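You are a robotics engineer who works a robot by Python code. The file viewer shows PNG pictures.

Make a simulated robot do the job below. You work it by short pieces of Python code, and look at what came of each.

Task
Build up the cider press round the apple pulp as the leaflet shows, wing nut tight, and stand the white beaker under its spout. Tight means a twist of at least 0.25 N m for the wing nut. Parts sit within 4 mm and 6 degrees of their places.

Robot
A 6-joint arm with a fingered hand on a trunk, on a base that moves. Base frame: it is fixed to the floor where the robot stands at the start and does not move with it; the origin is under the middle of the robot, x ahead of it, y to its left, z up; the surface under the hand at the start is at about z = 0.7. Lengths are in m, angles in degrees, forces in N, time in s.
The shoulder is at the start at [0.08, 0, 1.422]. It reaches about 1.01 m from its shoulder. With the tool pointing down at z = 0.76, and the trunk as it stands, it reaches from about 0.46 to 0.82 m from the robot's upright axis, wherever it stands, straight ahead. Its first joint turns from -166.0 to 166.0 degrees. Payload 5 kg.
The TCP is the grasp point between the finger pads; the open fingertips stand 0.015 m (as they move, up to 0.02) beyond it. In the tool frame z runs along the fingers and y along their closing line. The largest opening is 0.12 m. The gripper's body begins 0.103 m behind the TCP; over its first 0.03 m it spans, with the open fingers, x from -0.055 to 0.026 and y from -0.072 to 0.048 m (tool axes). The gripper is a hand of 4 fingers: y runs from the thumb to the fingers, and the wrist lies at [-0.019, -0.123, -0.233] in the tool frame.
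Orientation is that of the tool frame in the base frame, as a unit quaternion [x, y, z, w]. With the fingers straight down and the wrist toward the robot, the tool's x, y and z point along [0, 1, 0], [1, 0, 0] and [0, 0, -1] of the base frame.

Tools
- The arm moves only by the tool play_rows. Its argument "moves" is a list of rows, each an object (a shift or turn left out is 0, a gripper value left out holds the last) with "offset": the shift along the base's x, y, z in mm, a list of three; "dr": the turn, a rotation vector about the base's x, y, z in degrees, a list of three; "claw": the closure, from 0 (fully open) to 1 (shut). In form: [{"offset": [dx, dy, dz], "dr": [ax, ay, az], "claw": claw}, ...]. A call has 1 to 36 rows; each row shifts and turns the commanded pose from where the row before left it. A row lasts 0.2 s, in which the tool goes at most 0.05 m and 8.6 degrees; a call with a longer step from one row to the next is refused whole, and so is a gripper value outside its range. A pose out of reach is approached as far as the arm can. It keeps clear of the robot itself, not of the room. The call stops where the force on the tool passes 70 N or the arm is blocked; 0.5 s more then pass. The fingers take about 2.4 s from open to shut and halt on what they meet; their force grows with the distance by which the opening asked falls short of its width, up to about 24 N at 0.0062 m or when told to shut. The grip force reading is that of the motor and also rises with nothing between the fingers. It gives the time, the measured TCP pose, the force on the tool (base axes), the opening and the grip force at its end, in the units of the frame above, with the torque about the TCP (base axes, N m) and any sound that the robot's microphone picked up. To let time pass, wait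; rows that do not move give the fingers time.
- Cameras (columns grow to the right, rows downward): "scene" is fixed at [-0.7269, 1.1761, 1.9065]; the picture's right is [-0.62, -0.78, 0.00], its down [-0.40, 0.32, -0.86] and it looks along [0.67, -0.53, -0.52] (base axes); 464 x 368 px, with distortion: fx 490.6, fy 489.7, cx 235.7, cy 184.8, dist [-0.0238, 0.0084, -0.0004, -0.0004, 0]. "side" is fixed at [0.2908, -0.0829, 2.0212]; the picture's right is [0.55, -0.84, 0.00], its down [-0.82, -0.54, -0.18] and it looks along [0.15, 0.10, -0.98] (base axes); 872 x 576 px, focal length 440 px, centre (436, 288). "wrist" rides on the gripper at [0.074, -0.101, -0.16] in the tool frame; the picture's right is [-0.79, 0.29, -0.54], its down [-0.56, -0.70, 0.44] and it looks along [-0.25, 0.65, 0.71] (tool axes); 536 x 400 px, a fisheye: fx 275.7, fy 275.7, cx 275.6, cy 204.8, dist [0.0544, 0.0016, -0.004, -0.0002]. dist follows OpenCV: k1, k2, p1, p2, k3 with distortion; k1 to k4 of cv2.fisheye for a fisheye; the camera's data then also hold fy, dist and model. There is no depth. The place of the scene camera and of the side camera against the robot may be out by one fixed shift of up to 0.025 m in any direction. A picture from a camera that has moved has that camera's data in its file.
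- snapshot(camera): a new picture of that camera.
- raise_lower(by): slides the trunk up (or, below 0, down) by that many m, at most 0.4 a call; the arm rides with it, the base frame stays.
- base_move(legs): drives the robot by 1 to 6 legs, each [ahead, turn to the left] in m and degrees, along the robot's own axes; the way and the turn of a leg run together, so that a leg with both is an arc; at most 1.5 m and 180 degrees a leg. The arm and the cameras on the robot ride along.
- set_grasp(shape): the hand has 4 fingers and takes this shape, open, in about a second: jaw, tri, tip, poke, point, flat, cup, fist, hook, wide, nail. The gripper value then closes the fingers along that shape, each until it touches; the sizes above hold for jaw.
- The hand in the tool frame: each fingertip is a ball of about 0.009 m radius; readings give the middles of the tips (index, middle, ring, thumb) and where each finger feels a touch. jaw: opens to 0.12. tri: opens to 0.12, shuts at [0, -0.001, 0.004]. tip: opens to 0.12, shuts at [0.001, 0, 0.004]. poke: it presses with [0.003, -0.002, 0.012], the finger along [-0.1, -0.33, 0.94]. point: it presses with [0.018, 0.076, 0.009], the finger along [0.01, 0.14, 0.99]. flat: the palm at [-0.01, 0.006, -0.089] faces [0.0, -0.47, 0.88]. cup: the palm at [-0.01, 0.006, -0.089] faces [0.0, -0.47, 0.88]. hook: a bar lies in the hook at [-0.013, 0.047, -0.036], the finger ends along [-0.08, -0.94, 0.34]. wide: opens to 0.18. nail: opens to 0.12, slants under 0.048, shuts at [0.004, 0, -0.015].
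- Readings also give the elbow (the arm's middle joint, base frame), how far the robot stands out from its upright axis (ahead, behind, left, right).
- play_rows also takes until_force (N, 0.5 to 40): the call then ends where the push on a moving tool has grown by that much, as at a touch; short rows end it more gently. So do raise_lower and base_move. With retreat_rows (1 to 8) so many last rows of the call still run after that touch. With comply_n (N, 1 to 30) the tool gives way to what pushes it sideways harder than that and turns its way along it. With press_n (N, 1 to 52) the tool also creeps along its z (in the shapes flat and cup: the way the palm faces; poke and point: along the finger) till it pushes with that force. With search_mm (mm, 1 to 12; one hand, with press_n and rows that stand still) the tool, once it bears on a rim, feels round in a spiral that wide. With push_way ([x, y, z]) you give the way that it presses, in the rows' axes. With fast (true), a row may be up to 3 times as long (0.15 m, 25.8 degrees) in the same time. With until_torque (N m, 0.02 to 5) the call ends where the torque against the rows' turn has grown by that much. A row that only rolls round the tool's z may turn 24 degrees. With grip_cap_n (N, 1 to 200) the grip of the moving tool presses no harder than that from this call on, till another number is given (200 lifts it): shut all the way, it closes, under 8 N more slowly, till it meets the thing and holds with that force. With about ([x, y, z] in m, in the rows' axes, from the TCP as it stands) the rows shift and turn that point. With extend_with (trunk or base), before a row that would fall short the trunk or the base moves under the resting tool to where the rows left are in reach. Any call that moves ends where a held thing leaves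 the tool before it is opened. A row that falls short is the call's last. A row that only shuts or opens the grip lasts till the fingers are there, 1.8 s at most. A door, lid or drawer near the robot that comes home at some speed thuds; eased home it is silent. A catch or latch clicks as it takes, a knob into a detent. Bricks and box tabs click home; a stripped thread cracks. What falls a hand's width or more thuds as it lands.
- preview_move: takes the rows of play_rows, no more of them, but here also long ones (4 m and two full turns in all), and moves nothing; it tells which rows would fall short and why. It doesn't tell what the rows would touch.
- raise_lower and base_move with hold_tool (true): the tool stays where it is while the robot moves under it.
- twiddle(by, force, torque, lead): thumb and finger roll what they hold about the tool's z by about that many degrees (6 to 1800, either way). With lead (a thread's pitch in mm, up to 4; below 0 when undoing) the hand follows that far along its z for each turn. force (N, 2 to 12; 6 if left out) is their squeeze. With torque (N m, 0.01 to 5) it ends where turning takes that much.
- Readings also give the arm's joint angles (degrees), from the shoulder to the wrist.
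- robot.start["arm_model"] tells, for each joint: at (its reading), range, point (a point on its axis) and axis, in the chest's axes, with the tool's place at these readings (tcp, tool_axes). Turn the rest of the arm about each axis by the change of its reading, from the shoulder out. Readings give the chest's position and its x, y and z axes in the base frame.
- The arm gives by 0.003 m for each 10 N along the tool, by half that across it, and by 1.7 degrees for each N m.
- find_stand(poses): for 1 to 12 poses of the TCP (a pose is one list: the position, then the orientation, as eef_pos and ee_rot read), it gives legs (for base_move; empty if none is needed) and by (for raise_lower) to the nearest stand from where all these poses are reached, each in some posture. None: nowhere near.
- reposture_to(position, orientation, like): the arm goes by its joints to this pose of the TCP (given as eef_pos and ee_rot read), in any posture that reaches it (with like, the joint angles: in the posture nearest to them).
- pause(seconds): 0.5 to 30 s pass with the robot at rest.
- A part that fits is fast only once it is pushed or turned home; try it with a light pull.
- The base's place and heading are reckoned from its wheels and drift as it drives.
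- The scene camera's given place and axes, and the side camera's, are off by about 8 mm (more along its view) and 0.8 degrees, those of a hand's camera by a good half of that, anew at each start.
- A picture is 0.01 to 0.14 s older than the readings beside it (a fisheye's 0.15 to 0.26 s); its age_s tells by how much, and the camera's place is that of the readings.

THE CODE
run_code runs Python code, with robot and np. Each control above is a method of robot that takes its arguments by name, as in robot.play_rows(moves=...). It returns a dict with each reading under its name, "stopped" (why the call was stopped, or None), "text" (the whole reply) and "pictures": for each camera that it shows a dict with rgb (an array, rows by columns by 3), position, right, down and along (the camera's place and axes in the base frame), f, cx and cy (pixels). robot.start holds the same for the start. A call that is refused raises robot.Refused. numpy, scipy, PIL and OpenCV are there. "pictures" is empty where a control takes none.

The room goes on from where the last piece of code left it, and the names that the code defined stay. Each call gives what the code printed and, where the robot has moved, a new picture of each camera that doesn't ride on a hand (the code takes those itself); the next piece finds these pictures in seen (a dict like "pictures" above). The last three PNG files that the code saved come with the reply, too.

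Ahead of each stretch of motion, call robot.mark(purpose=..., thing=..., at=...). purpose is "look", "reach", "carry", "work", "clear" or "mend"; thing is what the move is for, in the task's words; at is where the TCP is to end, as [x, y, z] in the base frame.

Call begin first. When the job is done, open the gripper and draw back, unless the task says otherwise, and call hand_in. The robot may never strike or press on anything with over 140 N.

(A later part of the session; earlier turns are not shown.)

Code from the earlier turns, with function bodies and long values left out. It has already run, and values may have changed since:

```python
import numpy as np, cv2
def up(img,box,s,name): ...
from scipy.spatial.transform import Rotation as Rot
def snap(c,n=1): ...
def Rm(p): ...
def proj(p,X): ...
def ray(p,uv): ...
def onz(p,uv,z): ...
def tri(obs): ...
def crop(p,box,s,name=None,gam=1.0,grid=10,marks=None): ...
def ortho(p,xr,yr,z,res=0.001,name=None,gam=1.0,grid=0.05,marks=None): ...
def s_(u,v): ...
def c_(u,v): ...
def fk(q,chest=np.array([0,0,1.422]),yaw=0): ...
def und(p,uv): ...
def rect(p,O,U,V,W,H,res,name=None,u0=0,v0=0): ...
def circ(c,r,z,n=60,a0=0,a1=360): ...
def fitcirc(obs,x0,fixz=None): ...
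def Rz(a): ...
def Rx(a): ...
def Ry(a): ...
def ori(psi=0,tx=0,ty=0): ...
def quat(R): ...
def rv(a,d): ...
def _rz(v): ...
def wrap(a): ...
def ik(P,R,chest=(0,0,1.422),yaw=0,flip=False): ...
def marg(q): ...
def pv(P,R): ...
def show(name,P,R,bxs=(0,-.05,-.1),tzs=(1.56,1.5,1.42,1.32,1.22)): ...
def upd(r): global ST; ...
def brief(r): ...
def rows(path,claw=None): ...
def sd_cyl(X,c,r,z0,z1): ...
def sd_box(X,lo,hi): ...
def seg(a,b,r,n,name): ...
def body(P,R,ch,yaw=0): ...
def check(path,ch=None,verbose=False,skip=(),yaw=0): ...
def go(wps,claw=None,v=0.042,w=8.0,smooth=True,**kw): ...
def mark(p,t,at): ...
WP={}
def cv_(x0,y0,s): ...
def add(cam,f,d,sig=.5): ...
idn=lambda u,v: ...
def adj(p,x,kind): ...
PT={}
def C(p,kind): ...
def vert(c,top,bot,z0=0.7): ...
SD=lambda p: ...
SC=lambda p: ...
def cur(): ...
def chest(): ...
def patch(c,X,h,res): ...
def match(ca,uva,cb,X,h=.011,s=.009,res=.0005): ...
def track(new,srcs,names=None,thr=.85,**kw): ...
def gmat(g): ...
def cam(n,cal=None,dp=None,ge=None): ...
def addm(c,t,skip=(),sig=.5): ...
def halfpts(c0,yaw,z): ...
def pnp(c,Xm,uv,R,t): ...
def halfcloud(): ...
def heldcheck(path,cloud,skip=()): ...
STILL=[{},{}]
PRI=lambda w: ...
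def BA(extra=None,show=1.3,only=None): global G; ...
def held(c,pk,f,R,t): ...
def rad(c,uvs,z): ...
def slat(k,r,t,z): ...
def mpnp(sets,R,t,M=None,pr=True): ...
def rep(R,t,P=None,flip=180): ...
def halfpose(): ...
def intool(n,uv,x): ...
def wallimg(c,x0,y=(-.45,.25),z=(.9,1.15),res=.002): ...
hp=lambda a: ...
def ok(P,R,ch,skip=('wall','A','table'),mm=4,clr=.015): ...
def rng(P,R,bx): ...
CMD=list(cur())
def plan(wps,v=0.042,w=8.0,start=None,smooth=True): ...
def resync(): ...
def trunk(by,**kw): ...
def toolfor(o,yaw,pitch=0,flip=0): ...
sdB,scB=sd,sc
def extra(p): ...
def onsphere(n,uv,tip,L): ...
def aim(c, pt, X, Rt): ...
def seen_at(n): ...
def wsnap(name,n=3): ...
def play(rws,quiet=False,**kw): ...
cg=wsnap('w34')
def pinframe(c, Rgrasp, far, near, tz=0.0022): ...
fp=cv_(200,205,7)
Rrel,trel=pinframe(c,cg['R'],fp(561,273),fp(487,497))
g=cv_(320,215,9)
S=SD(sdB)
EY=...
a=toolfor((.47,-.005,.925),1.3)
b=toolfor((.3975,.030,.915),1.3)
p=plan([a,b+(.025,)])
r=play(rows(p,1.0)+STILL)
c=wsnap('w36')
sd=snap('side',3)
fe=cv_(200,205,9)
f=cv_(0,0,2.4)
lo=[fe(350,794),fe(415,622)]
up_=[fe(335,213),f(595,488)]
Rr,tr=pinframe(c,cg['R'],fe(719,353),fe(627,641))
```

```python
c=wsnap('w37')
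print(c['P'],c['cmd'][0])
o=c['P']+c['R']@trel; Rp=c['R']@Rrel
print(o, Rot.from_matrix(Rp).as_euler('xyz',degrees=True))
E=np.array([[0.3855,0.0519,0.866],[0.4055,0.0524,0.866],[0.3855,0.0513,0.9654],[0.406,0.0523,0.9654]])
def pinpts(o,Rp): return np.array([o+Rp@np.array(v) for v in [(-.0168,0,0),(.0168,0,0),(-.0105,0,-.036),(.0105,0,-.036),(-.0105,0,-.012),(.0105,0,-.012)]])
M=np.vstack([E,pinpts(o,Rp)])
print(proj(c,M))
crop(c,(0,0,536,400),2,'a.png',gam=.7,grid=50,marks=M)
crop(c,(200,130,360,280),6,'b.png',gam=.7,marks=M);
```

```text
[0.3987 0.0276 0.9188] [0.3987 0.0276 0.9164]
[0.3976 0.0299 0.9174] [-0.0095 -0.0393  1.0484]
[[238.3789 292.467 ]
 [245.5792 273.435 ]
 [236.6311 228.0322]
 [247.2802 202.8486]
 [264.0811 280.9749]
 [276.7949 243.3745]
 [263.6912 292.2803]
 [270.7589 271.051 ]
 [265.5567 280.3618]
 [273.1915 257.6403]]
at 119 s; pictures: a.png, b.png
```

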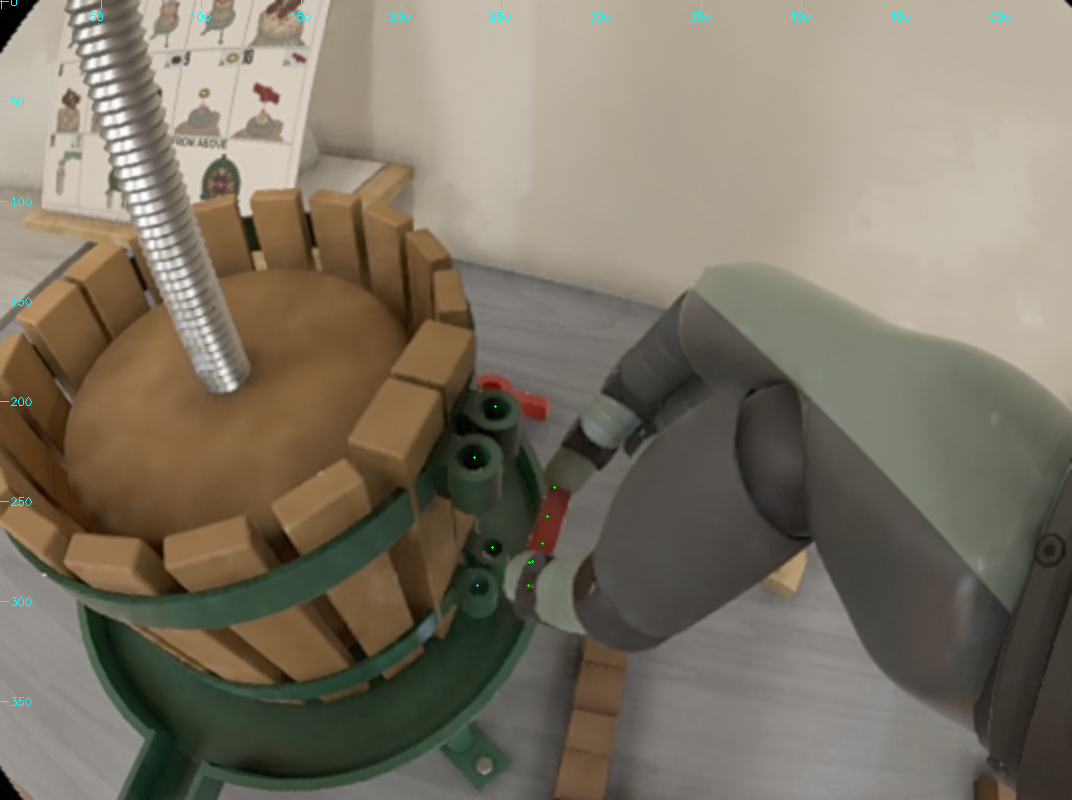

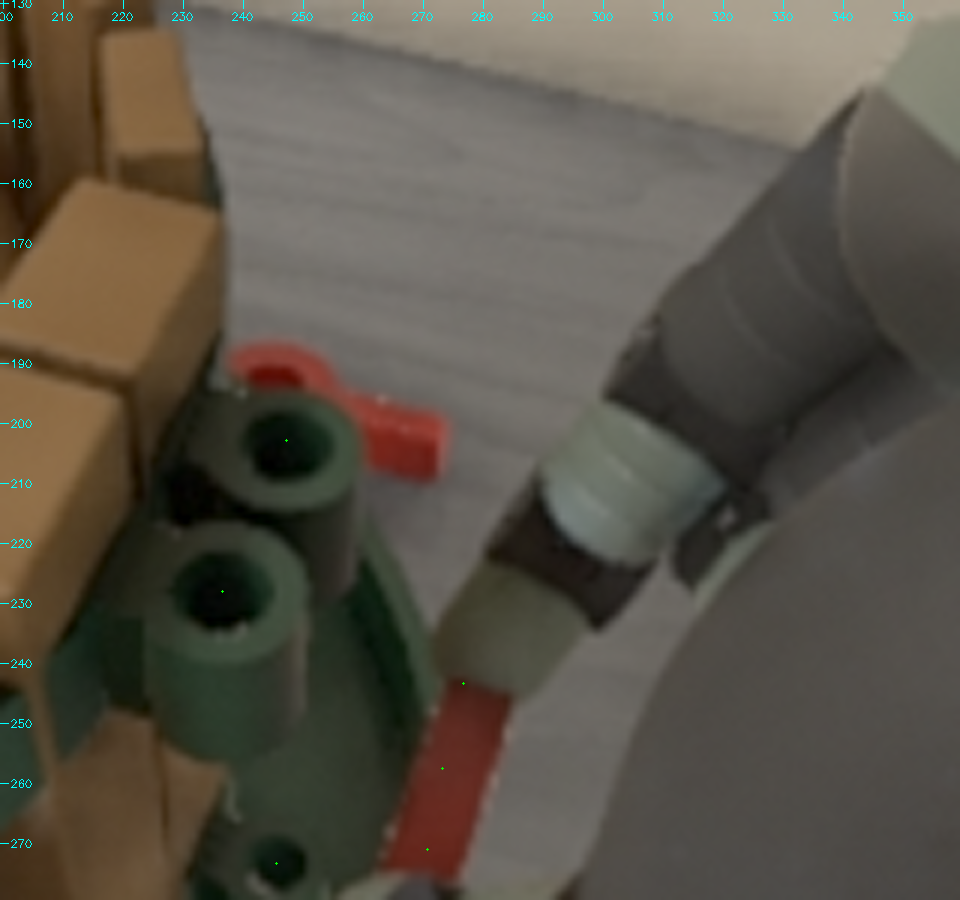

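```python
crop(c,(225,235,295,310),13,'b.png',gam=.7,marks=M);
for uv in [(279.3,244.5),(276,257),(270.5,273)]: print(uv,onz(c,uv,0.917))
print(c['position'])
```

```text
(279.3, 244.5) [[0.4143 0.0282 0.917 ]]
(276, 257) [[0.4028 0.0274 0.917 ]]
(270.5, 273) [[0.3886 0.0273 0.917 ]]
[0.2989 0.0144 1.098 ]
at 119 s; pictures: b.png
```

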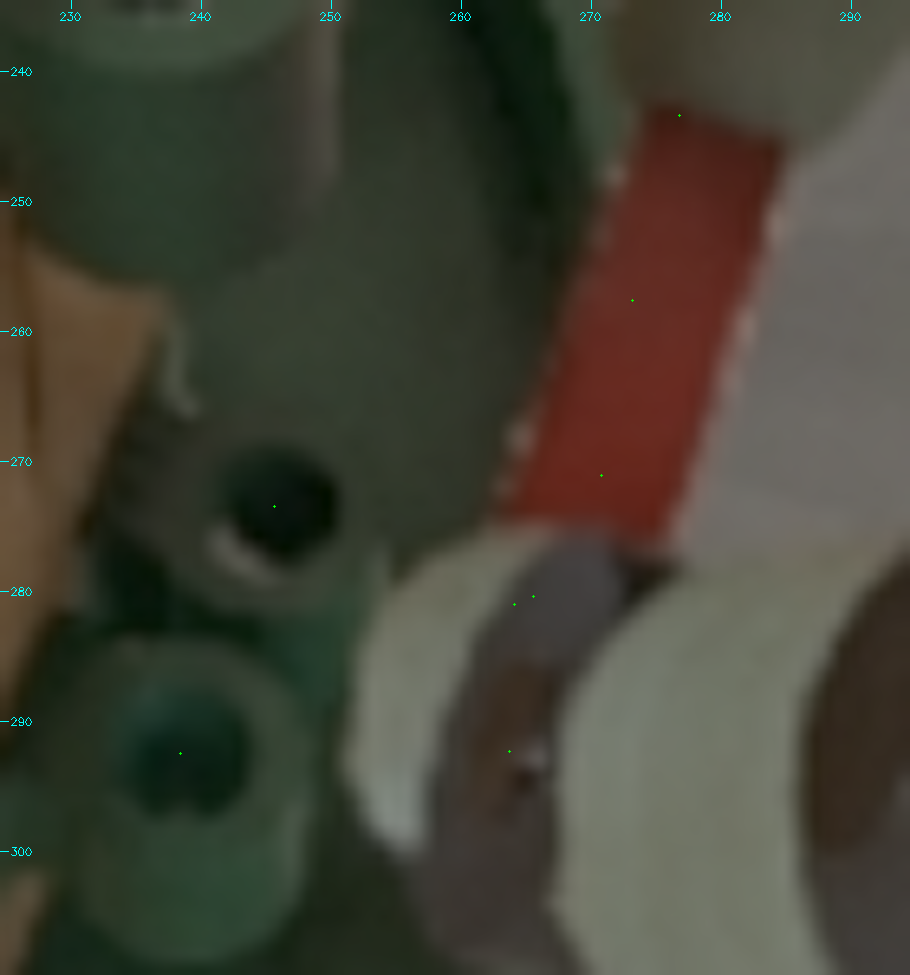

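```python
trel=c['R'].T@(np.array([0.3976,0.0279,0.917])-c['P']); print(trel)
Rrel=c['R'].T@Rz(1.4)
P1=CMD[0]+[-0.0021,0.0242,-0.006]
mark('carry','pin',P1+[0,0,-0.03])
r=play(rows(plan([(P1,CMD[1])],v=0.013))+STILL)
c=wsnap('w38')
o=c['P']+c['R']@trel; Rp=c['R']@Rrel; print(o)
M=np.vstack([E,pinpts(o,Rp)])
crop(c,(215,170,315,310),7,'b.png',gam=.7,marks=M);
```

```text
[-0.0006 -0.0011  0.0017]
t 120.2 stop: None P [0.3952 0.0508 0.9106] zax [-0.0118  0.4679 -0.8837] yax [ 0.9999  0.0037 -0.0113] F [-0.6, -0.3, 0.5] T [0.05, 0.02, -0.01] w 0.0313 g 14.0 chest 1.3122
    mean force: [0.07, -0.15, -0.51]
    touch: [[0.0004, 0.0182, 0.0037], -, -, [-0.0003, -0.0159, 0.0032]]
    joint angles: [16.8, -5.1, 0.0, 138.7, 32.5, -99.1, 8.1]
    joints allow a turn about the tool's z of: [40.0, -70.0]
    off cmd mm [-1.4 -1.   0.2] deg [-0.   0.  -0.2]
[0.3941 0.0511 0.9088]
at 120 s; pictures: scene, side, b.png
```

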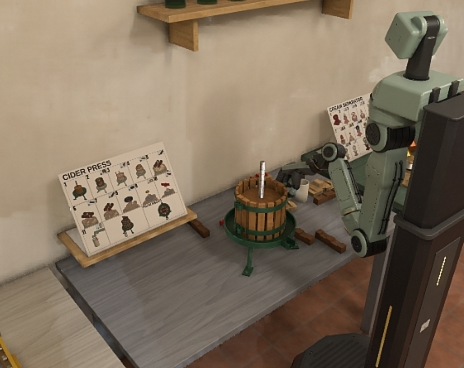

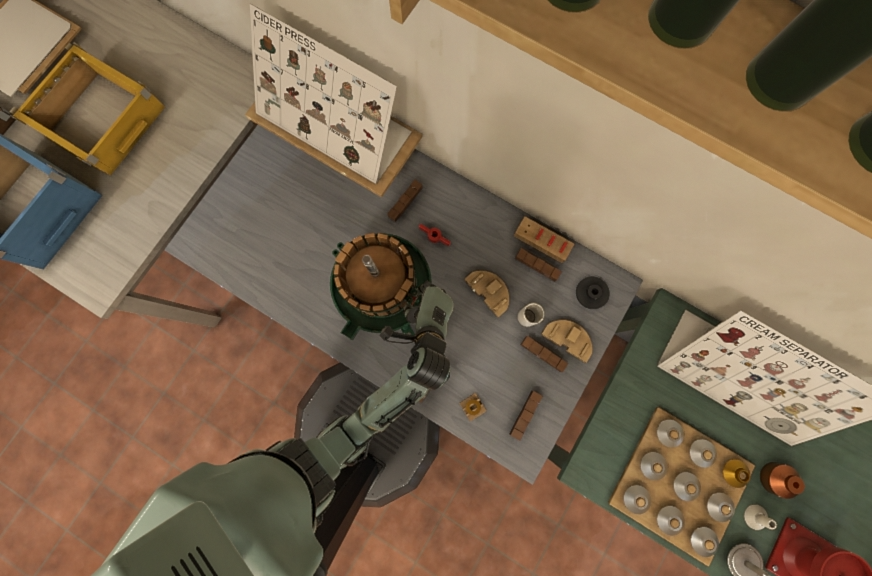

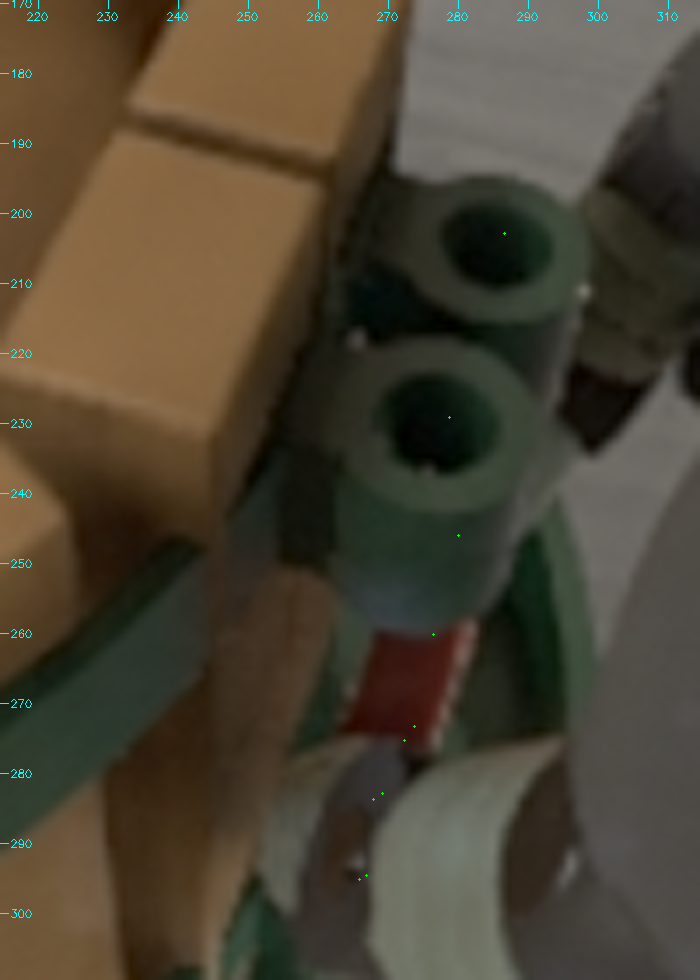

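```python
mark('work','pin',CMD[0]+[0.0005,0.0015,-0.03])
rw=[{'offset':[0.6,1.5,-3]}]+[{'offset':[0,0,-4]}]*7
r=play(rw,until_force=6)
print(r['text'])
c=wsnap('w39')
o=c['P']+c['R']@trel; Rp=c['R']@Rrel; print(o)
M=np.vstack([E,pinpts(o,Rp)])
crop(c,(215,150,335,310),6,'b.png',gam=.7,marks=M);
```

```text
t 122.1 stop: None P [0.3967 0.0507 0.8812] zax [-0.009   0.4679 -0.8838] yax [ 1.      0.0031 -0.0086] F [-0.7, 0.9, 2.8] T [-0.01, 0.01, 0.02] w 0.0308 g 13.7 chest 1.312
    touch: [[0.0006, 0.0167, 0.004], -, -, [0.0007, -0.0172, 0.003]]
    joint angles: [16.6, -7.9, 0.0, 135.3, 32.1, -93.8, 4.8]
    joints allow a turn about the tool's z of: [50.0, -70.0]
    off cmd mm [-0.5 -2.7  1.8] deg [-0.  -0.2 -0.2]
t: 122.1
eef_pos: [0.3978, 0.0486, 0.8812]
ee_rot: [0.685, 0.688, 0.167, -0.174]
ft_force: [-0.7, 0.9, 2.8]
wrist_torque: [-0.01, 0.01, 0.02]
grip_width: 0.0308
grasp_force: 13.7
shape: tip
fingertips: [[0.0008, 0.0227, 0.0045], [-0.011, -0.002, -0.0695], [-0.0339, -0.005, -0.0782], [0.0006, -0.0236, 0.0032]]
touch: [[0.0006, 0.0167, 0.004], -, -, [0.0007, -0.0172, 0.003]]
joint angles: [16.6, -7.9, 0.0, 135.3, 32.1, -93.8, 4.8]
elbow: [-0.0029, 0.003, 0.9046]
joints allow a turn about the tool's z of: [50.0, -70.0]
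trunk travel left (down, up): [-0.592, 0.248]
robot x, y, heading: [-0.069, 0.0009, 0.2]
stands out: [0.52, 0.296, 0.338, 0.338]
chest position: [-0.0685, -0.0007, 1.312]
chest axes: [[1.0, 0.0029, 0.0005], [-0.0029, 1.0, 0.0001], [-0.0005, -0.0001, 1.0]]
[0.3956 0.051  0.8794]
at 122 s; pictures: scene, side, b.png
```

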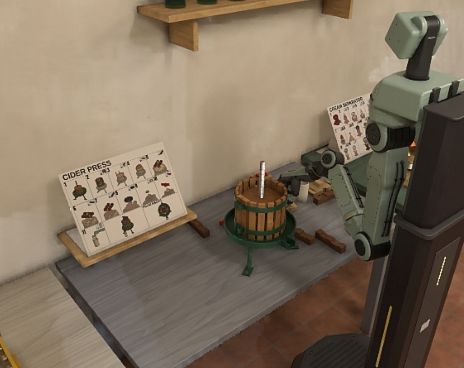

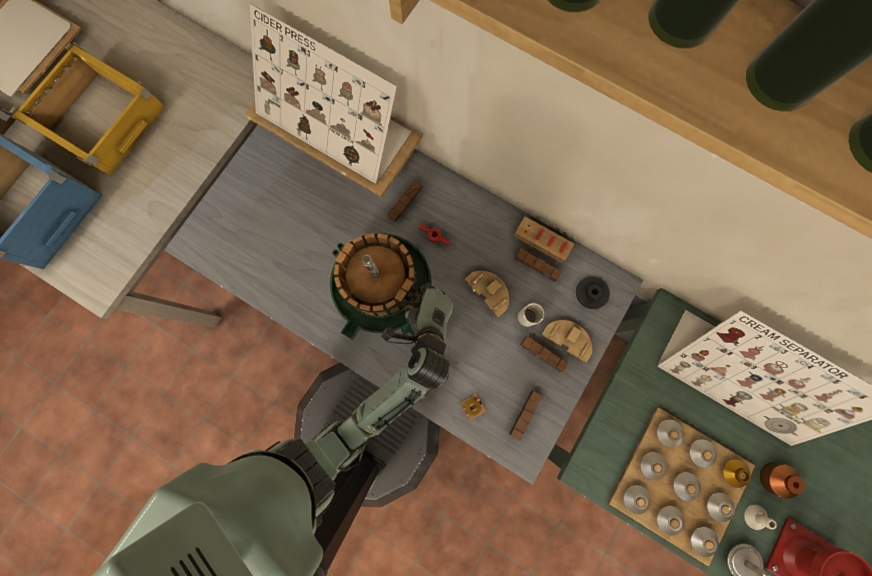

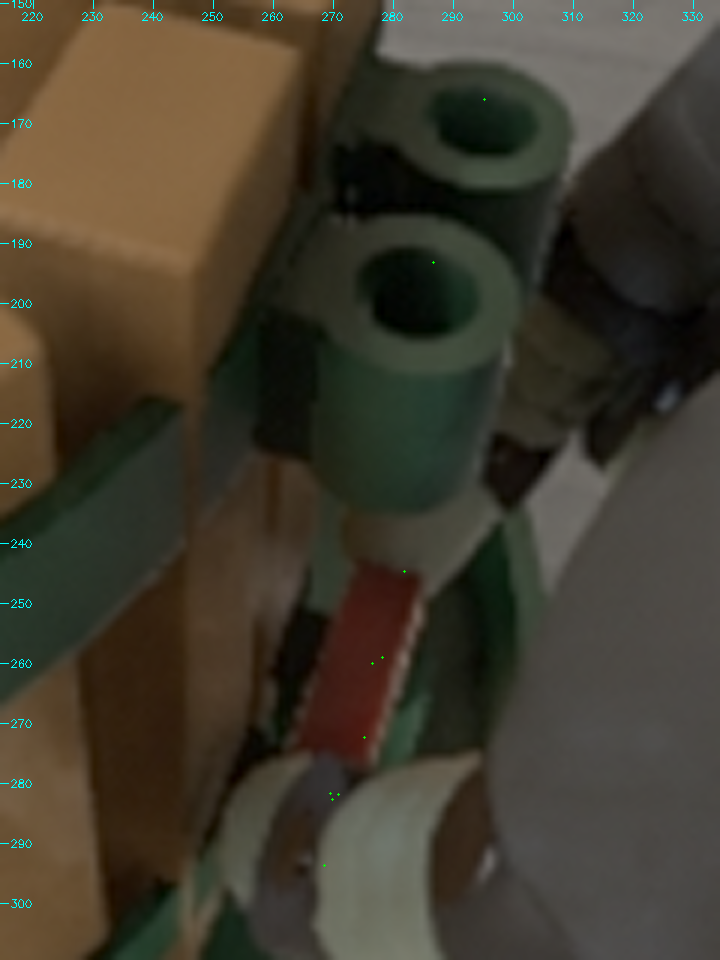

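```python
r=play([{'offset':[0,0,-1.5]}]*3,until_force=5)
c=wsnap('w40')
o=c['P']+c['R']@trel; print(o)
crop(c,(215,150,335,310),6,'b.png',gam=.7);
```

```text
t 123.2 stop: stopped in row 3: the force on the tool changed by as much as was asked; the commanded pose now lies on the row's line, as far along as the tool got P [0.395  0.0511 0.8811] zax [-0.009   0.4679 -0.8838] yax [ 1.      0.0031 -0.0086] F [0.2, -0.1, 2.1] T [-0.01, 0.0, -0.02] w 0.0305 g 14.1 chest 1.3118
    touch: [[0.0006, 0.0179, 0.0043], -, -, [0.0013, -0.0158, 0.0026]]
    joint angles: [16.8, -7.9, 0.0, 135.3, 32.2, -93.9, 4.7]
    joints allow a turn about the tool's z of: [50.0, -70.0]
    stopped in row 3: the force on the tool changed by as much as was asked; the commanded pose now lies on the row's line, as far along as the tool got
    off cmd mm [0. 0. 0.] deg [0. 0. 0.]
[0.3939 0.0514 0.8793]
at 123 s; pictures: scene, side, b.png
```

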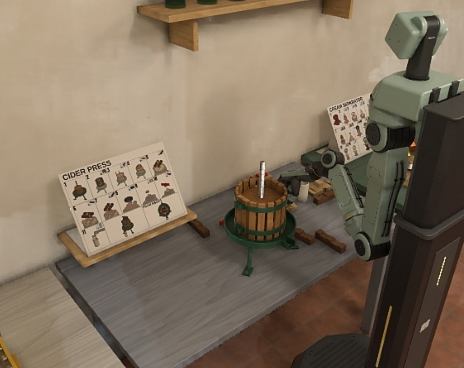

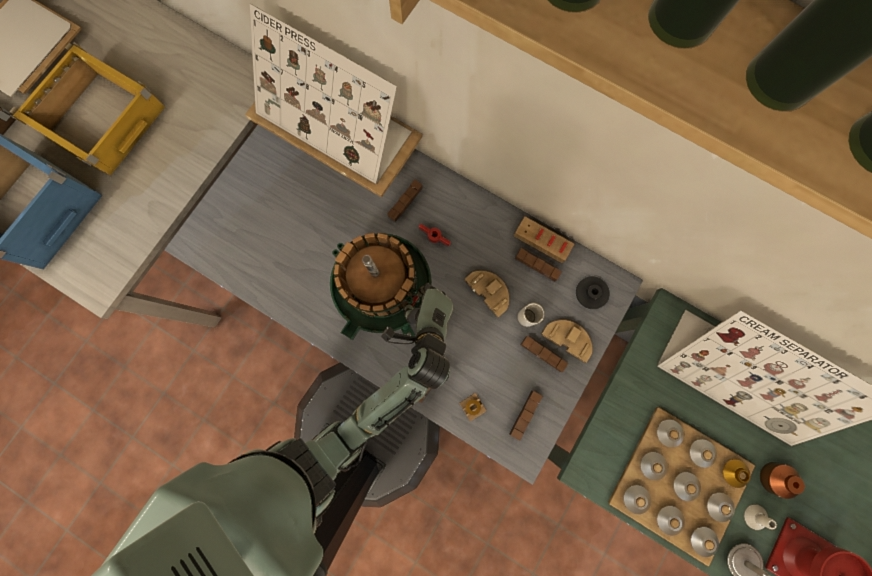

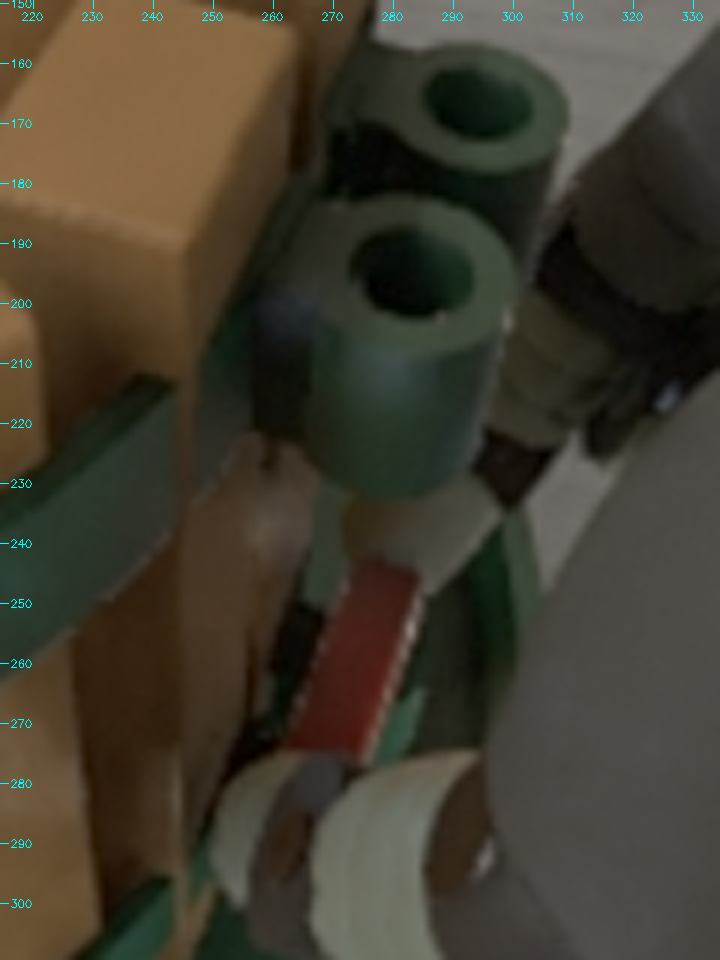

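```python
bx=-0.0675
pp={'p2':(0.786,-0.134,0.75),'p3':(0.788,-0.175,0.75),'p4':(0.790,-0.215,0.75)}
for ty in (28,15,0,-15,-30,-45):
    R=ori(3,0,ty); R2=ori(1.5,0,ty)
    print(ty,[ (k,rng(v,R,bx)) for k,v in pp.items()],'Rup',rng((0.3955,0.052,0.98),R2,bx),rng((0.3955,0.052,1.02),R2,bx),'Lup',rng((0.3935,0.268,0.98),R2,bx),'Llow',rng((0.3935,0.268,0.88),R2,bx))
```

```text
28 [('p2', '1.00-1.18'), ('p3', '1.00-1.12'), ('p4', '   --    ')] Rup 1.34-1.56 1.38-1.56 Lup 1.30-1.56 Llow 1.20-1.56
15 [('p2', '1.00-1.24'), ('p3', '1.00-1.20'), ('p4', '1.00-1.14')] Rup 1.38-1.56 1.42-1.56 Lup 1.32-1.56 Llow 1.22-1.56
0 [('p2', '1.00-1.30'), ('p3', '1.00-1.28'), ('p4', '1.00-1.24')] Rup 1.40-1.56 1.44-1.56 Lup 1.36-1.56 Llow 1.26-1.56
-15 [('p2', '1.00-1.32'), ('p3', '1.00-1.32'), ('p4', '1.00-1.28')] Rup 1.38-1.56 1.42-1.56 Lup 1.40-1.56 Llow 1.30-1.56
-30 [('p2', '1.16-1.32'), ('p3', '1.00-1.32'), ('p4', '1.00-1.30')] Rup 1.36-1.56 1.40-1.56 Lup 1.42-1.56 Llow 1.32-1.56
-45 [('p2', '   --    '), ('p3', '1.20-1.30'), ('p4', '1.14-1.28')] Rup 1.32-1.56 1.36-1.56 Lup 1.44-1.56 Llow 1.34-1.56
at 123 s; pictures: none, as the robot has not moved
```

```python
P0,R0=CMD
for ty in (0,-5,-10,-15):
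    print(ty, np.round(body(np.array([0.786,-0.134,0.749]),ori(3,-1,ty),chest())[0]))
Rk=ori(3,-1,-10)
wps=[(P0+[0,-0.035,0.012],R0,0.018),(np.array([0.50,-0.06,0.90]),ori(1,-3,18)),(np.array([0.74,-0.13,0.83]),ori(3,-3,-7)),(np.array([0.781,-0.134,0.79]),Rk,0.03)]
path=plan(wps); check(path,verbose=True)
```

```text
0 [ 14.  53.   0.  23. -19. -32. -14.]
-5 [ 12.  50.   0.  29. -26. -35. -11.]
-10 [ 11.  48.   0.  33. -33. -37.  -8.]
-15 [  9.  47.   0.  35. -41. -38.  -4.]
0 [0.395  0.0511 0.8811] [ 17.  -8.   0. 135.  10. -92. -13.] m12
1 [0.395  0.0471 0.8825] [ 17.  -8.   0. 135.  10. -92. -14.] m12
2 [0.395  0.035  0.8866] [ 20.  -7.   0. 135.  12. -93. -15.] m12
3 [0.4017 0.0174 0.8914] [ 22.  -5.   0. 134.  13. -94. -17.] m13
4 [ 0.423  -0.0035  0.8947] [ 23.  -1.   0. 132.  12. -94. -19.] m15
5 [ 0.4537 -0.0264  0.897 ] [ 23.   3.   0. 128.  11. -93. -21.] m19
6 [ 0.4865 -0.048   0.8973] [ 23.   8.   0. 123.   9. -91. -23.] m24
7 [ 0.521  -0.0646  0.8926] [ 22.  12.   0. 117.   6. -87. -25.] m28
8 [ 0.5572 -0.0767  0.8833] [ 20.  15.   0. 111.   2. -83. -26.] m32
9 [ 0.594  -0.0874  0.8726] [ 18.  19.   0. 104.  -2. -79. -26.] m36
10 [ 0.6307 -0.0981  0.8619] [ 16.  23.   0.  97.  -6. -74. -27.] m41
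11 [ 0.6674 -0.1088  0.8512] [ 15.  27.   0.  89. -10. -69. -26.] m46
12 [ 0.704  -0.1195  0.8404] [ 14.  31.   0.  80. -14. -63. -25.] m52
13 [ 0.7365 -0.1279  0.8273] [ 12.  36.   0.  70. -18. -57. -23.] m58
14 [ 0.7607 -0.132   0.8098] [ 12.  40.   0.  59. -22. -51. -20.] m57
15 [ 0.7759 -0.1335  0.7949] [ 11.  43.   0.  51. -26. -47. -17.] m49
16 [ 0.781 -0.134  0.79 ] [ 11.  45.   0.  47. -27. -46. -16.] m45
rows 16 joint margin (np.float64(11.6), 0, array([ 17.,  -8.,   0., 135.,  10., -92., -13.])) elbow (np.float64(0.062), np.float64(0.005), 0) {'pulp': (0.042, 'pip', 0), 'wall': (-0.001, 'pip', 16), 'basket': (0.019, 'pip', 0)}
at 123 s; pictures: none, as the robot has not moved
```

```python
for k in list(WP)[-16:]:
    d=seen_at(k); R=d['R']
    print(k,d['P'],np.round(Rot.from_matrix(R@ori(0,0,28).T).as_euler('zyx',degrees=True),1))
q,S=body(np.array([0.786,-0.134,0.749]),Rk,chest())
print([(np.round(Rk.T@(s[0]-[0.786,-0.134,0.749]),3),s[1],s[2]) for s in S if s[2] not in('upper','fore')])
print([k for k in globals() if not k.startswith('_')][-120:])
```

```text
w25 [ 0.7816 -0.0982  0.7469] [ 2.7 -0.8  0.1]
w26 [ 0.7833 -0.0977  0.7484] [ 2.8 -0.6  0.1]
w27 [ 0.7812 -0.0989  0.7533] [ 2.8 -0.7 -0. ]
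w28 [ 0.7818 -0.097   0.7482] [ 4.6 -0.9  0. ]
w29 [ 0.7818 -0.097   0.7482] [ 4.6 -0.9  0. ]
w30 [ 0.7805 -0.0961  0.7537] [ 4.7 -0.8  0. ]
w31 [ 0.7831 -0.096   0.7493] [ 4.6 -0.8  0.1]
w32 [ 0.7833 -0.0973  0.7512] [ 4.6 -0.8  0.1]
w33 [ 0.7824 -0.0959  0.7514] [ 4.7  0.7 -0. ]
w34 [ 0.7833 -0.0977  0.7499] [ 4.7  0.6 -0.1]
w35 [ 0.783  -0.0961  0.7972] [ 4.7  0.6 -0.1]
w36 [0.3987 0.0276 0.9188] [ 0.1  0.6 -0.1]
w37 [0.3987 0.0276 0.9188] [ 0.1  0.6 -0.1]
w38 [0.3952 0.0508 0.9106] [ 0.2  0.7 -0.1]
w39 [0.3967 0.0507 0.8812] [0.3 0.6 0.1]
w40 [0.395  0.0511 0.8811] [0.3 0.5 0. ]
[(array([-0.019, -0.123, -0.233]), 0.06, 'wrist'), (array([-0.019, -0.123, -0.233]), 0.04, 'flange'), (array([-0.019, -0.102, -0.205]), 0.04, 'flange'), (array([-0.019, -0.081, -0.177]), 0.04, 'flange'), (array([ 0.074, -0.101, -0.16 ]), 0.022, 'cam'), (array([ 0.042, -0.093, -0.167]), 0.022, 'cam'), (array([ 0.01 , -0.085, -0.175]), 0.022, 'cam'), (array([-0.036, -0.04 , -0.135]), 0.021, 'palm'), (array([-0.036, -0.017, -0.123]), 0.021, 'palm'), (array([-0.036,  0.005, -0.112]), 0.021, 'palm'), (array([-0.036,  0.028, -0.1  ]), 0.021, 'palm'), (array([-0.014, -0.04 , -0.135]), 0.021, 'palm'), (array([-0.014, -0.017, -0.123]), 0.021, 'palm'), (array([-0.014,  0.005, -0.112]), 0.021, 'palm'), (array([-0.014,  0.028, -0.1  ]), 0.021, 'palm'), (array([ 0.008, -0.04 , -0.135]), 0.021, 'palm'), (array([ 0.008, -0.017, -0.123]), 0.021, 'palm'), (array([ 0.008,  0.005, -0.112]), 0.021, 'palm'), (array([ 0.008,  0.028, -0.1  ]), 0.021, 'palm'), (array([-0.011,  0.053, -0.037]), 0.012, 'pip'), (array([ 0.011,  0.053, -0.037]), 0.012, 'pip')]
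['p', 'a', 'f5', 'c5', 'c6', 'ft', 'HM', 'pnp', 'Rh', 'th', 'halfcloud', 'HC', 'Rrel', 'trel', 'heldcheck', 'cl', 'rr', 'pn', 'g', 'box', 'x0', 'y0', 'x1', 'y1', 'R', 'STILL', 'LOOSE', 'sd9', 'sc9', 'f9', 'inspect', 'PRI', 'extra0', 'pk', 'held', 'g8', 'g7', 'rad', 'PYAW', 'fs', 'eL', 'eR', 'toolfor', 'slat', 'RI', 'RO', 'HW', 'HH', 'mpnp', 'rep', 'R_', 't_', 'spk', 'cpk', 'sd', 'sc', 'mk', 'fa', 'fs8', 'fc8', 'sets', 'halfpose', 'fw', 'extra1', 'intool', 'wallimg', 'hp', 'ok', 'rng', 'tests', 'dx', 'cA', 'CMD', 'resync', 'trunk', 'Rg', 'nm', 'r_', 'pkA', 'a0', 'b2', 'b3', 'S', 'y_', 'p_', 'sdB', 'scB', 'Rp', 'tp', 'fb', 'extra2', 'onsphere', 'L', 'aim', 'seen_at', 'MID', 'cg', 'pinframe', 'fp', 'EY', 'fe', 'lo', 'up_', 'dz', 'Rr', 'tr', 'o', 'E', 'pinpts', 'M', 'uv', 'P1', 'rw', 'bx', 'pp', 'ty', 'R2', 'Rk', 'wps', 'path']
at 123 s; pictures: none, as the robot has not moved
```

```python
mark('clear','pin',P0+[0,-0.035,0.012])
r=play([{'claw':0.66}],quiet=True)
pa=plan(wps); rw=rows(pa)
r=play(rw[:3])
cq=wsnap('w41',1)
if not r['stopped'] and np.linalg.norm(r['ft_force'])<5:
    mark('reach','pin',[0.785,-0.135,0.75])
    rw2=rw[3:]; rw2[3]['claw']=0.70
    r=play(rw2+STILL)
    c=wsnap('w42')
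    crop(c,(180,170,380,370),5,'b.png',gam=.7)
crop(cq,(200,170,330,340),6,'a.png',gam=.6);
```

```text
t 125.8 stop: None P [0.4048 0.0187 0.891 ] zax [-0.0077  0.4618 -0.887 ] yax [ 1.      0.0027 -0.0072] F [-0.2, -0.7, 0.4] T [0.01, 0.01, 0.02] w 0.0411 g 0.0 chest 1.3134
    joint angles: [22.0, -4.7, 0.0, 134.3, 34.8, -97.9, 2.2]
    joints allow a turn about the tool's z of: [40.0, -70.0]
    off cmd mm [ 3.1  1.3 -0.4] deg [ 0.2  0.1 -0.1]
t 129.1 stop: None P [ 0.7814 -0.1332  0.7897] zax [ 0.0238 -0.1685 -0.9854] yax [0.9985 0.0532 0.015 ] F [0.6, -0.6, -0.1] T [0.01, 0.01, -0.01] w 0.0359 g 0.0 chest 1.3134
    mean force: [-0.02, -0.7, -0.2]
    joint angles: [10.8, 44.3, 0.0, 47.6, 1.1, -53.0, -17.4]
    joints allow a turn about the tool's z of: [60.0, -30.0]
    off cmd mm [ 0.4  0.8 -0.3] deg [0.2 0.2 0.1]
at 129 s; pictures: scene, side, b.png, a.png
```

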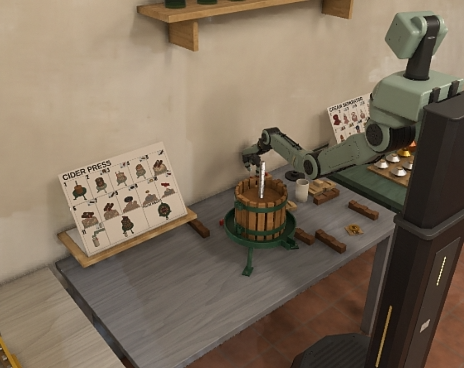

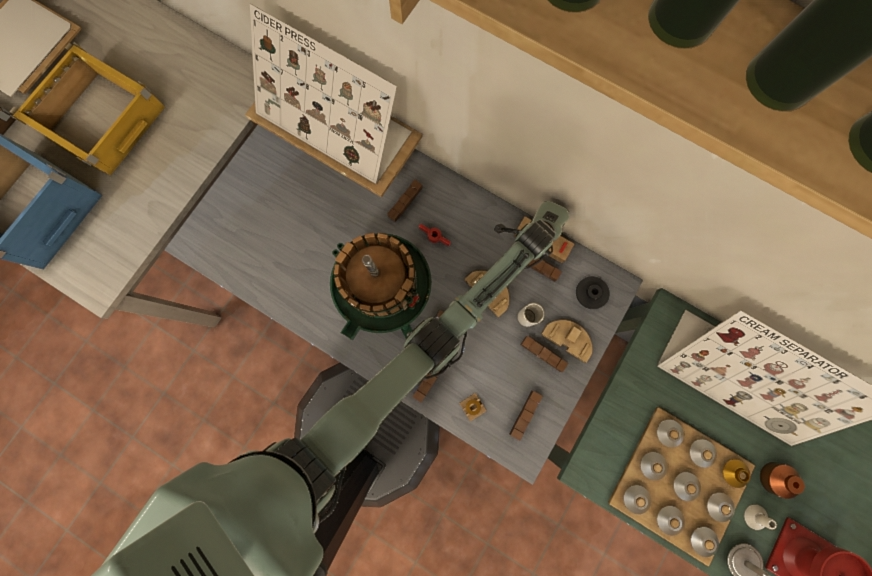

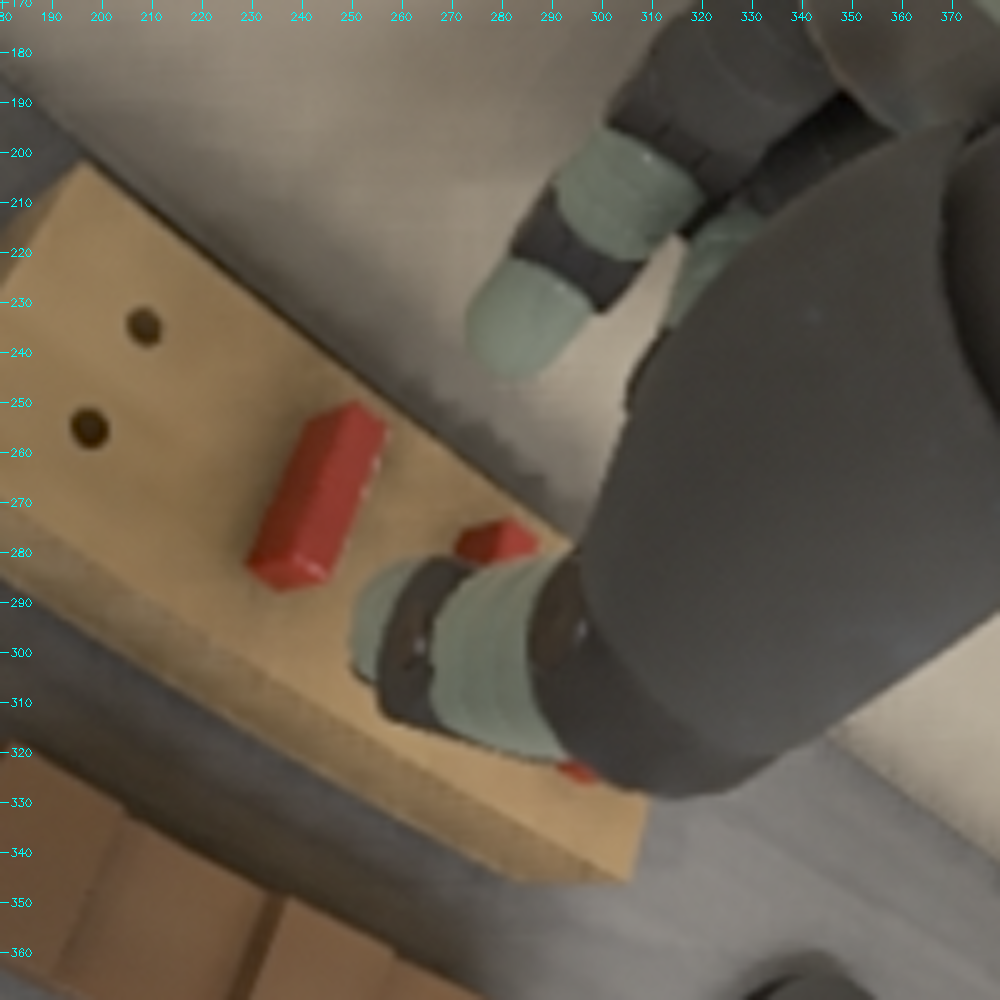

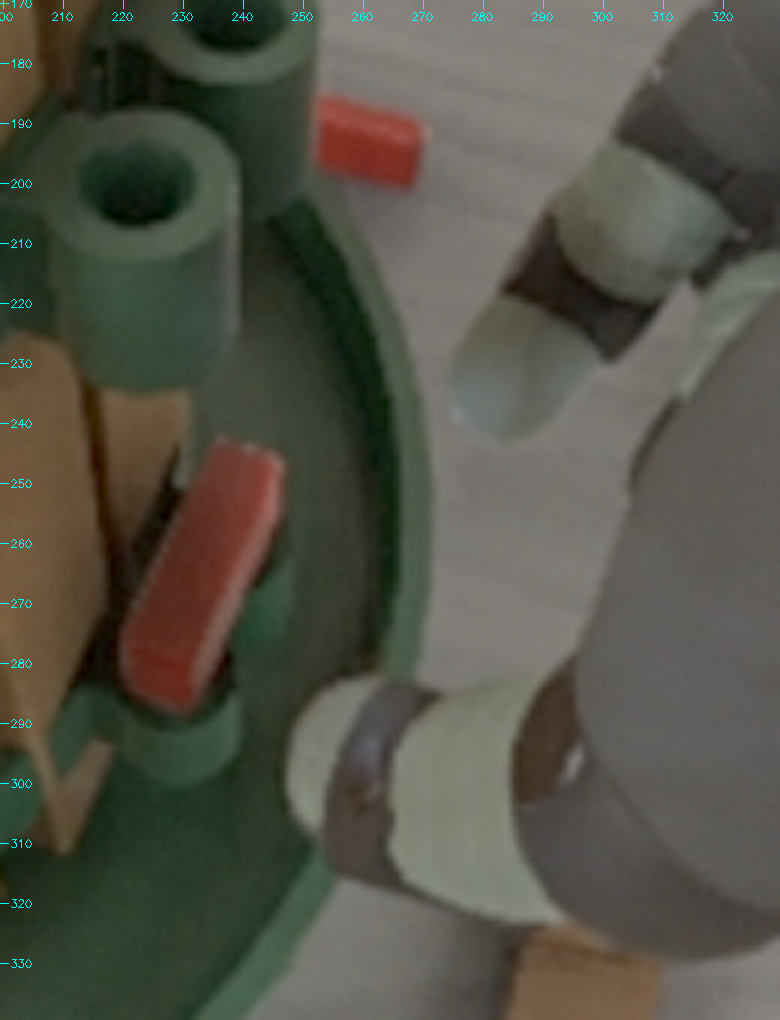

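```python
crop(c,(215,235,275,300),15,'b.png',gam=.8);
for uv in [(250.7,250),(257,254.5),(245.5,284.5),(237.5,280.5)]: print(uv,onz(c,uv,0.748))
for uv in [(242,254),(229.5,282),(236,287.5)]: print('bot',uv,onz(c,uv,0.7355))
for uv in [(208.5,234.8),(197.6,255)]: print('hole',uv,onz(c,uv,0.7345))
print(c['position'], c['R'].T@(c['position']-c['P']))
print([ (k,np.round(seen_at(k)['R'].T@(seen_at(k)['position']-seen_at(k)['P']),4)) for k in list(WP)[-14:]])
```

```text
(250.7, 250) [[ 0.801  -0.1302  0.748 ]]
(257, 254.5) [[ 0.8017 -0.1379  0.748 ]]
(245.5, 284.5) [[ 0.7704 -0.1397  0.748 ]]
(237.5, 280.5) [[ 0.7688 -0.1313  0.748 ]]
bot (242, 254) [[ 0.8    -0.1301  0.7355]]
bot (229.5, 282) [[ 0.7695 -0.1312  0.7355]]
bot (236, 287.5) [[ 0.769  -0.1391  0.7355]]
hole (208.5, 234.8) [[ 0.7937 -0.0938  0.7345]]
hole (197.6, 255) [[ 0.7718 -0.0949  0.7345]]
[ 0.6703 -0.0383  0.9359] [ 0.074  -0.1038 -0.1628]
[('w29', array([ 0.0738, -0.1034, -0.1632])), ('w30', array([ 0.0721, -0.1031, -0.1647])), ('w31', array([ 0.0718, -0.1027, -0.1632])), ('w32', array([ 0.0718, -0.1025, -0.1617])), ('w33', array([ 0.0736, -0.1023, -0.1632])), ('w34', array([ 0.0745, -0.1026, -0.163 ])), ('w35', array([ 0.0745, -0.1035, -0.1639])), ('w36', array([ 0.072 , -0.1018, -0.1634])), ('w37', array([ 0.072 , -0.1018, -0.1634])), ('w38', array([ 0.0733, -0.1013, -0.1638])), ('w39', array([ 0.0737, -0.1019, -0.162 ])), ('w40', array([ 0.0728, -0.1003, -0.1625])), ('w41', array([ 0.074 , -0.1031, -0.1641])), ('w42', array([ 0.074 , -0.1038, -0.1628]))]
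at 129 s; pictures: b.png
```

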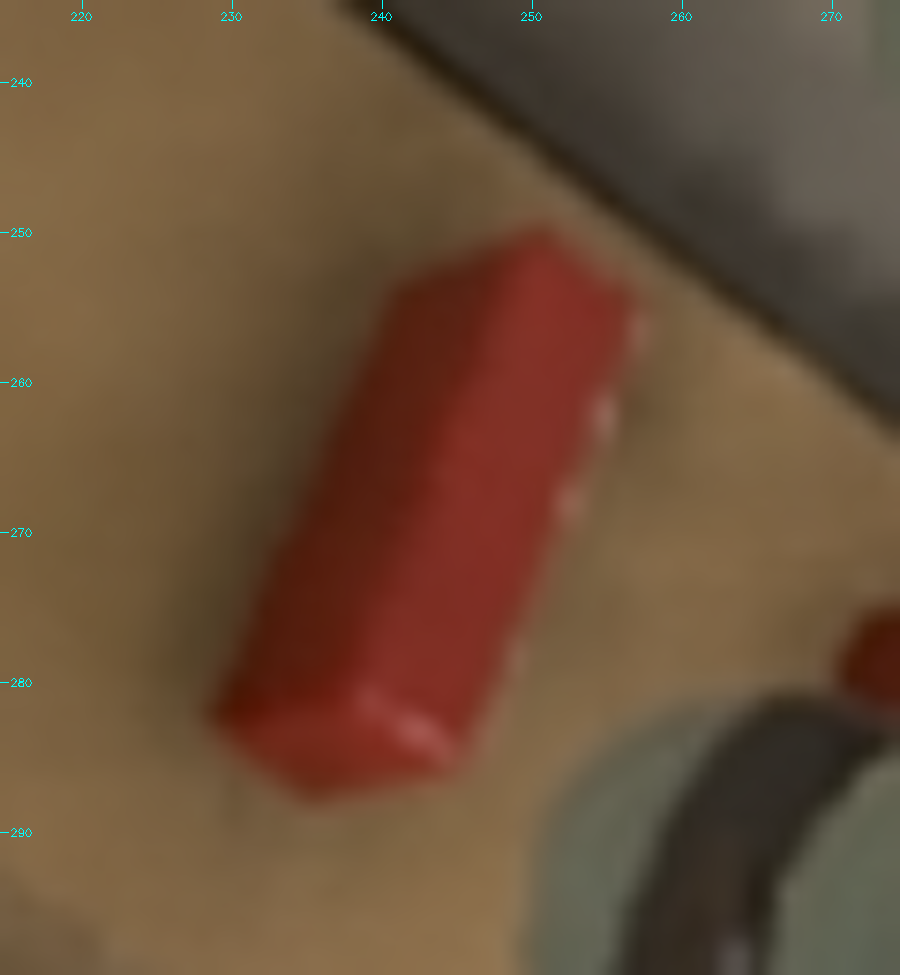

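```python
HE=np.array([0.0733,-0.1025,-0.1632])
_wsnap_old=wsnap
def wsnap(name,n=3):
    d=dict(_wsnap_old(name,n)); d['Pr']=d['P'].copy(); d['P']=d['position']-d['R']@HE; return d
c=dict(c); c['P']=c['position']-c['R']@HE
MIDB=np.array([0.0007,-0.0003,0.004])
Rk=ori(2.7,-0.5,-10)
Pc,Rc=aim(c,MIDB,[0.7853,-0.1348,0.759],Rk); print(Pc)
r=play(rows(plan([(Pc,Rc)],v=0.012))+STILL)
print(r['fingertips'])
c=wsnap('w43')
def headbox(o,yaw,L=.0325,W=.008,H=.0125): return np.array([np.array(o)+Rz(yaw)@[a*L/2,b*W/2,-h*H] for a in(1,-1) for b in(1,-1) for h in(0,1)])
crop(c,(230,210,310,310),10,'b.png',gam=.8,marks=headbox([0.7855,-0.1348,0.748],2.7)); print(c['P']+c['R']@MIDB)
```

```text
[ 0.7865 -0.1361  0.7639]
t 130.6 stop: None P [ 0.7886 -0.1362  0.7626] zax [ 0.0161 -0.1758 -0.9843] yax [0.999  0.0428 0.0087] F [-0.6, 0.7, -0.5] T [0.0, 0.01, 0.01] w 0.0359 g 0.0 chest 1.3134
    mean force: [0.27, -0.03, -0.13]
    joint angles: [10.7, 48.1, 0.0, 35.9, 0.1, -45.3, -16.6]
    joints allow a turn about the tool's z of: [40.0, -10.0]
    off cmd mm [ 2.1 -0.1 -1.3] deg [ 0.1  0.1 -0.3]
[[0.0012, 0.027, 0.005], [-0.0101, -0.0036, -0.0551], [-0.0334, -0.0101, -0.0651], [-0.0004, -0.028, 0.0034]]
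[ 0.7883 -0.1335  0.7588]
at 131 s; pictures: scene, side, b.png
```

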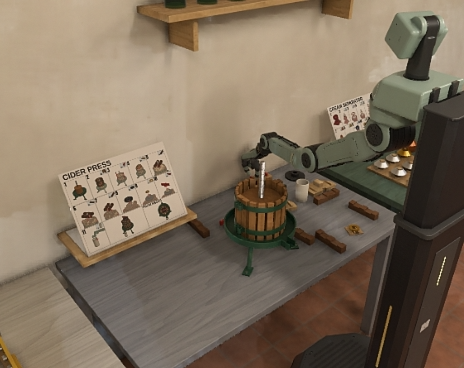

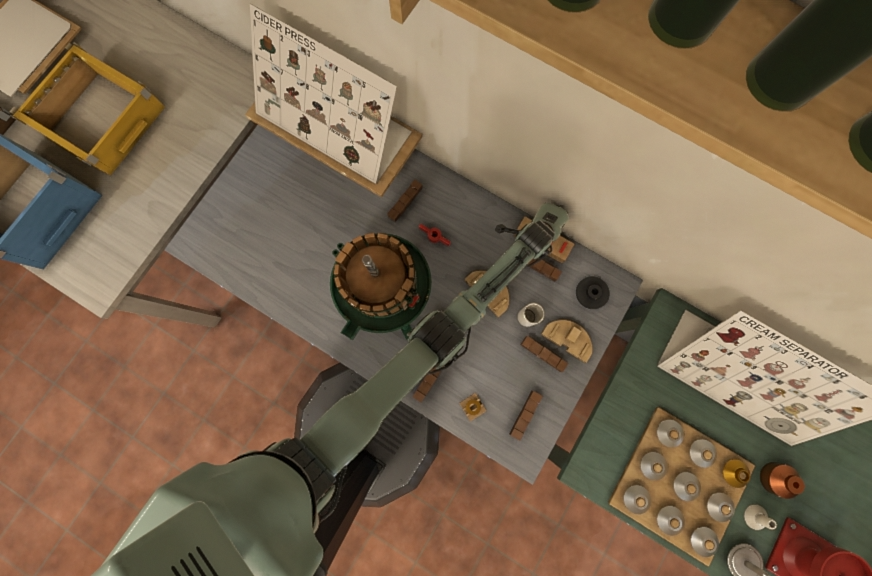

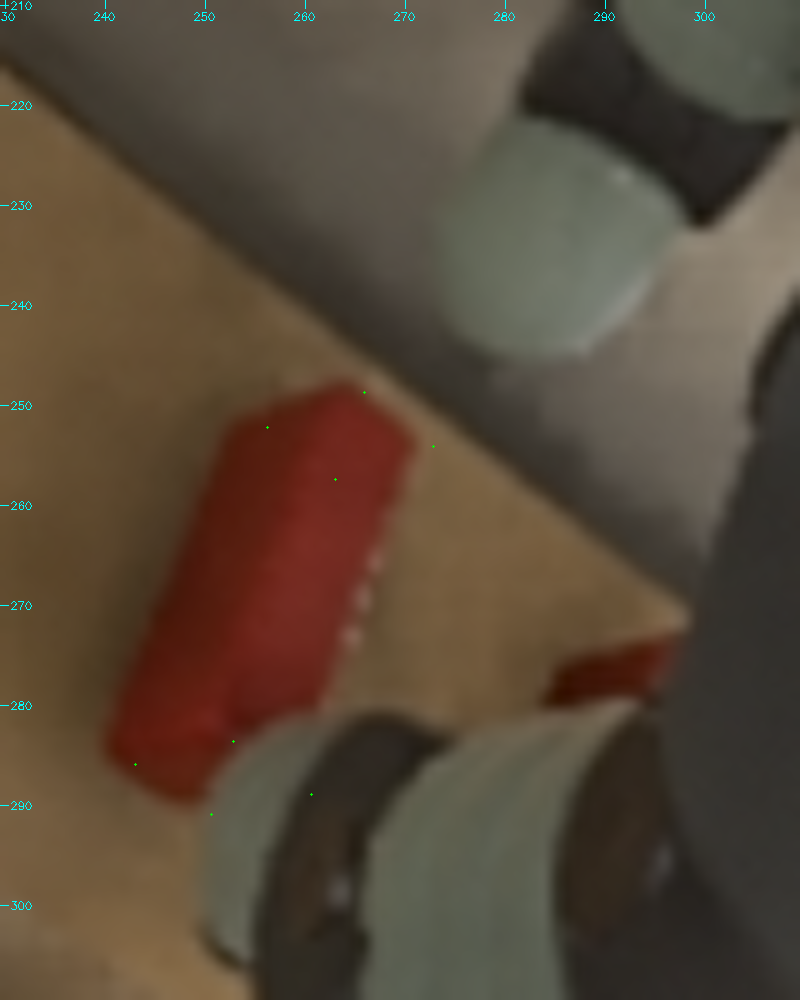

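```python
from scipy.optimize import least_squares
def fithead(c,obs,z=0.748,L=.0325,W=.008,H=.0125,yaw=2.7,x0=(0.785,-0.135),fz=False):
    # obs: (a,b,h,u,v)
    def res(p):
        X=np.array([np.array([p[0],p[1],z])+Rz(p[2])@[a*L/2,b*W/2,-h*H] for a,b,h,_,_ in obs])
        return np.r_[(proj(c,X)-np.array([o[3:] for o in obs])).ravel(),(p[2]-yaw)/1.0]
    s=least_squares(res,[x0[0],x0[1],yaw]); print(s.x,np.round(s.fun,1)); return np.array([s.x[0],s.x[1],z]),s.x[2]
o2,y2=fithead(c,[(1,1,0,264,247.5),(1,-1,0,271,253.5),(1,1,1,253,252),(-1,1,1,240,284.7),(-1,-1,1,248,290)])
print(o2-(c['P']+c['R']@MIDB), c['P'],c['Pr'])
tips=[c['P']+c['R']@np.array(t) for t in (r['fingertips'][0],r['fingertips'][3])]
crop(c,(230,210,310,310),10,'b.png',gam=.8,marks=np.vstack([headbox(o2,y2),tips]));
```

```text
[ 0.7846 -0.1324  2.4562] [-0.5  0.3 -0.5 -0.2  0.9 -0.6  0.2  0.4 -0.1  0.2 -0.2]
[-0.0036  0.0011 -0.0108] [ 0.7885 -0.1335  0.7628] [ 0.7886 -0.1362  0.7626]
at 131 s; pictures: b.png
```

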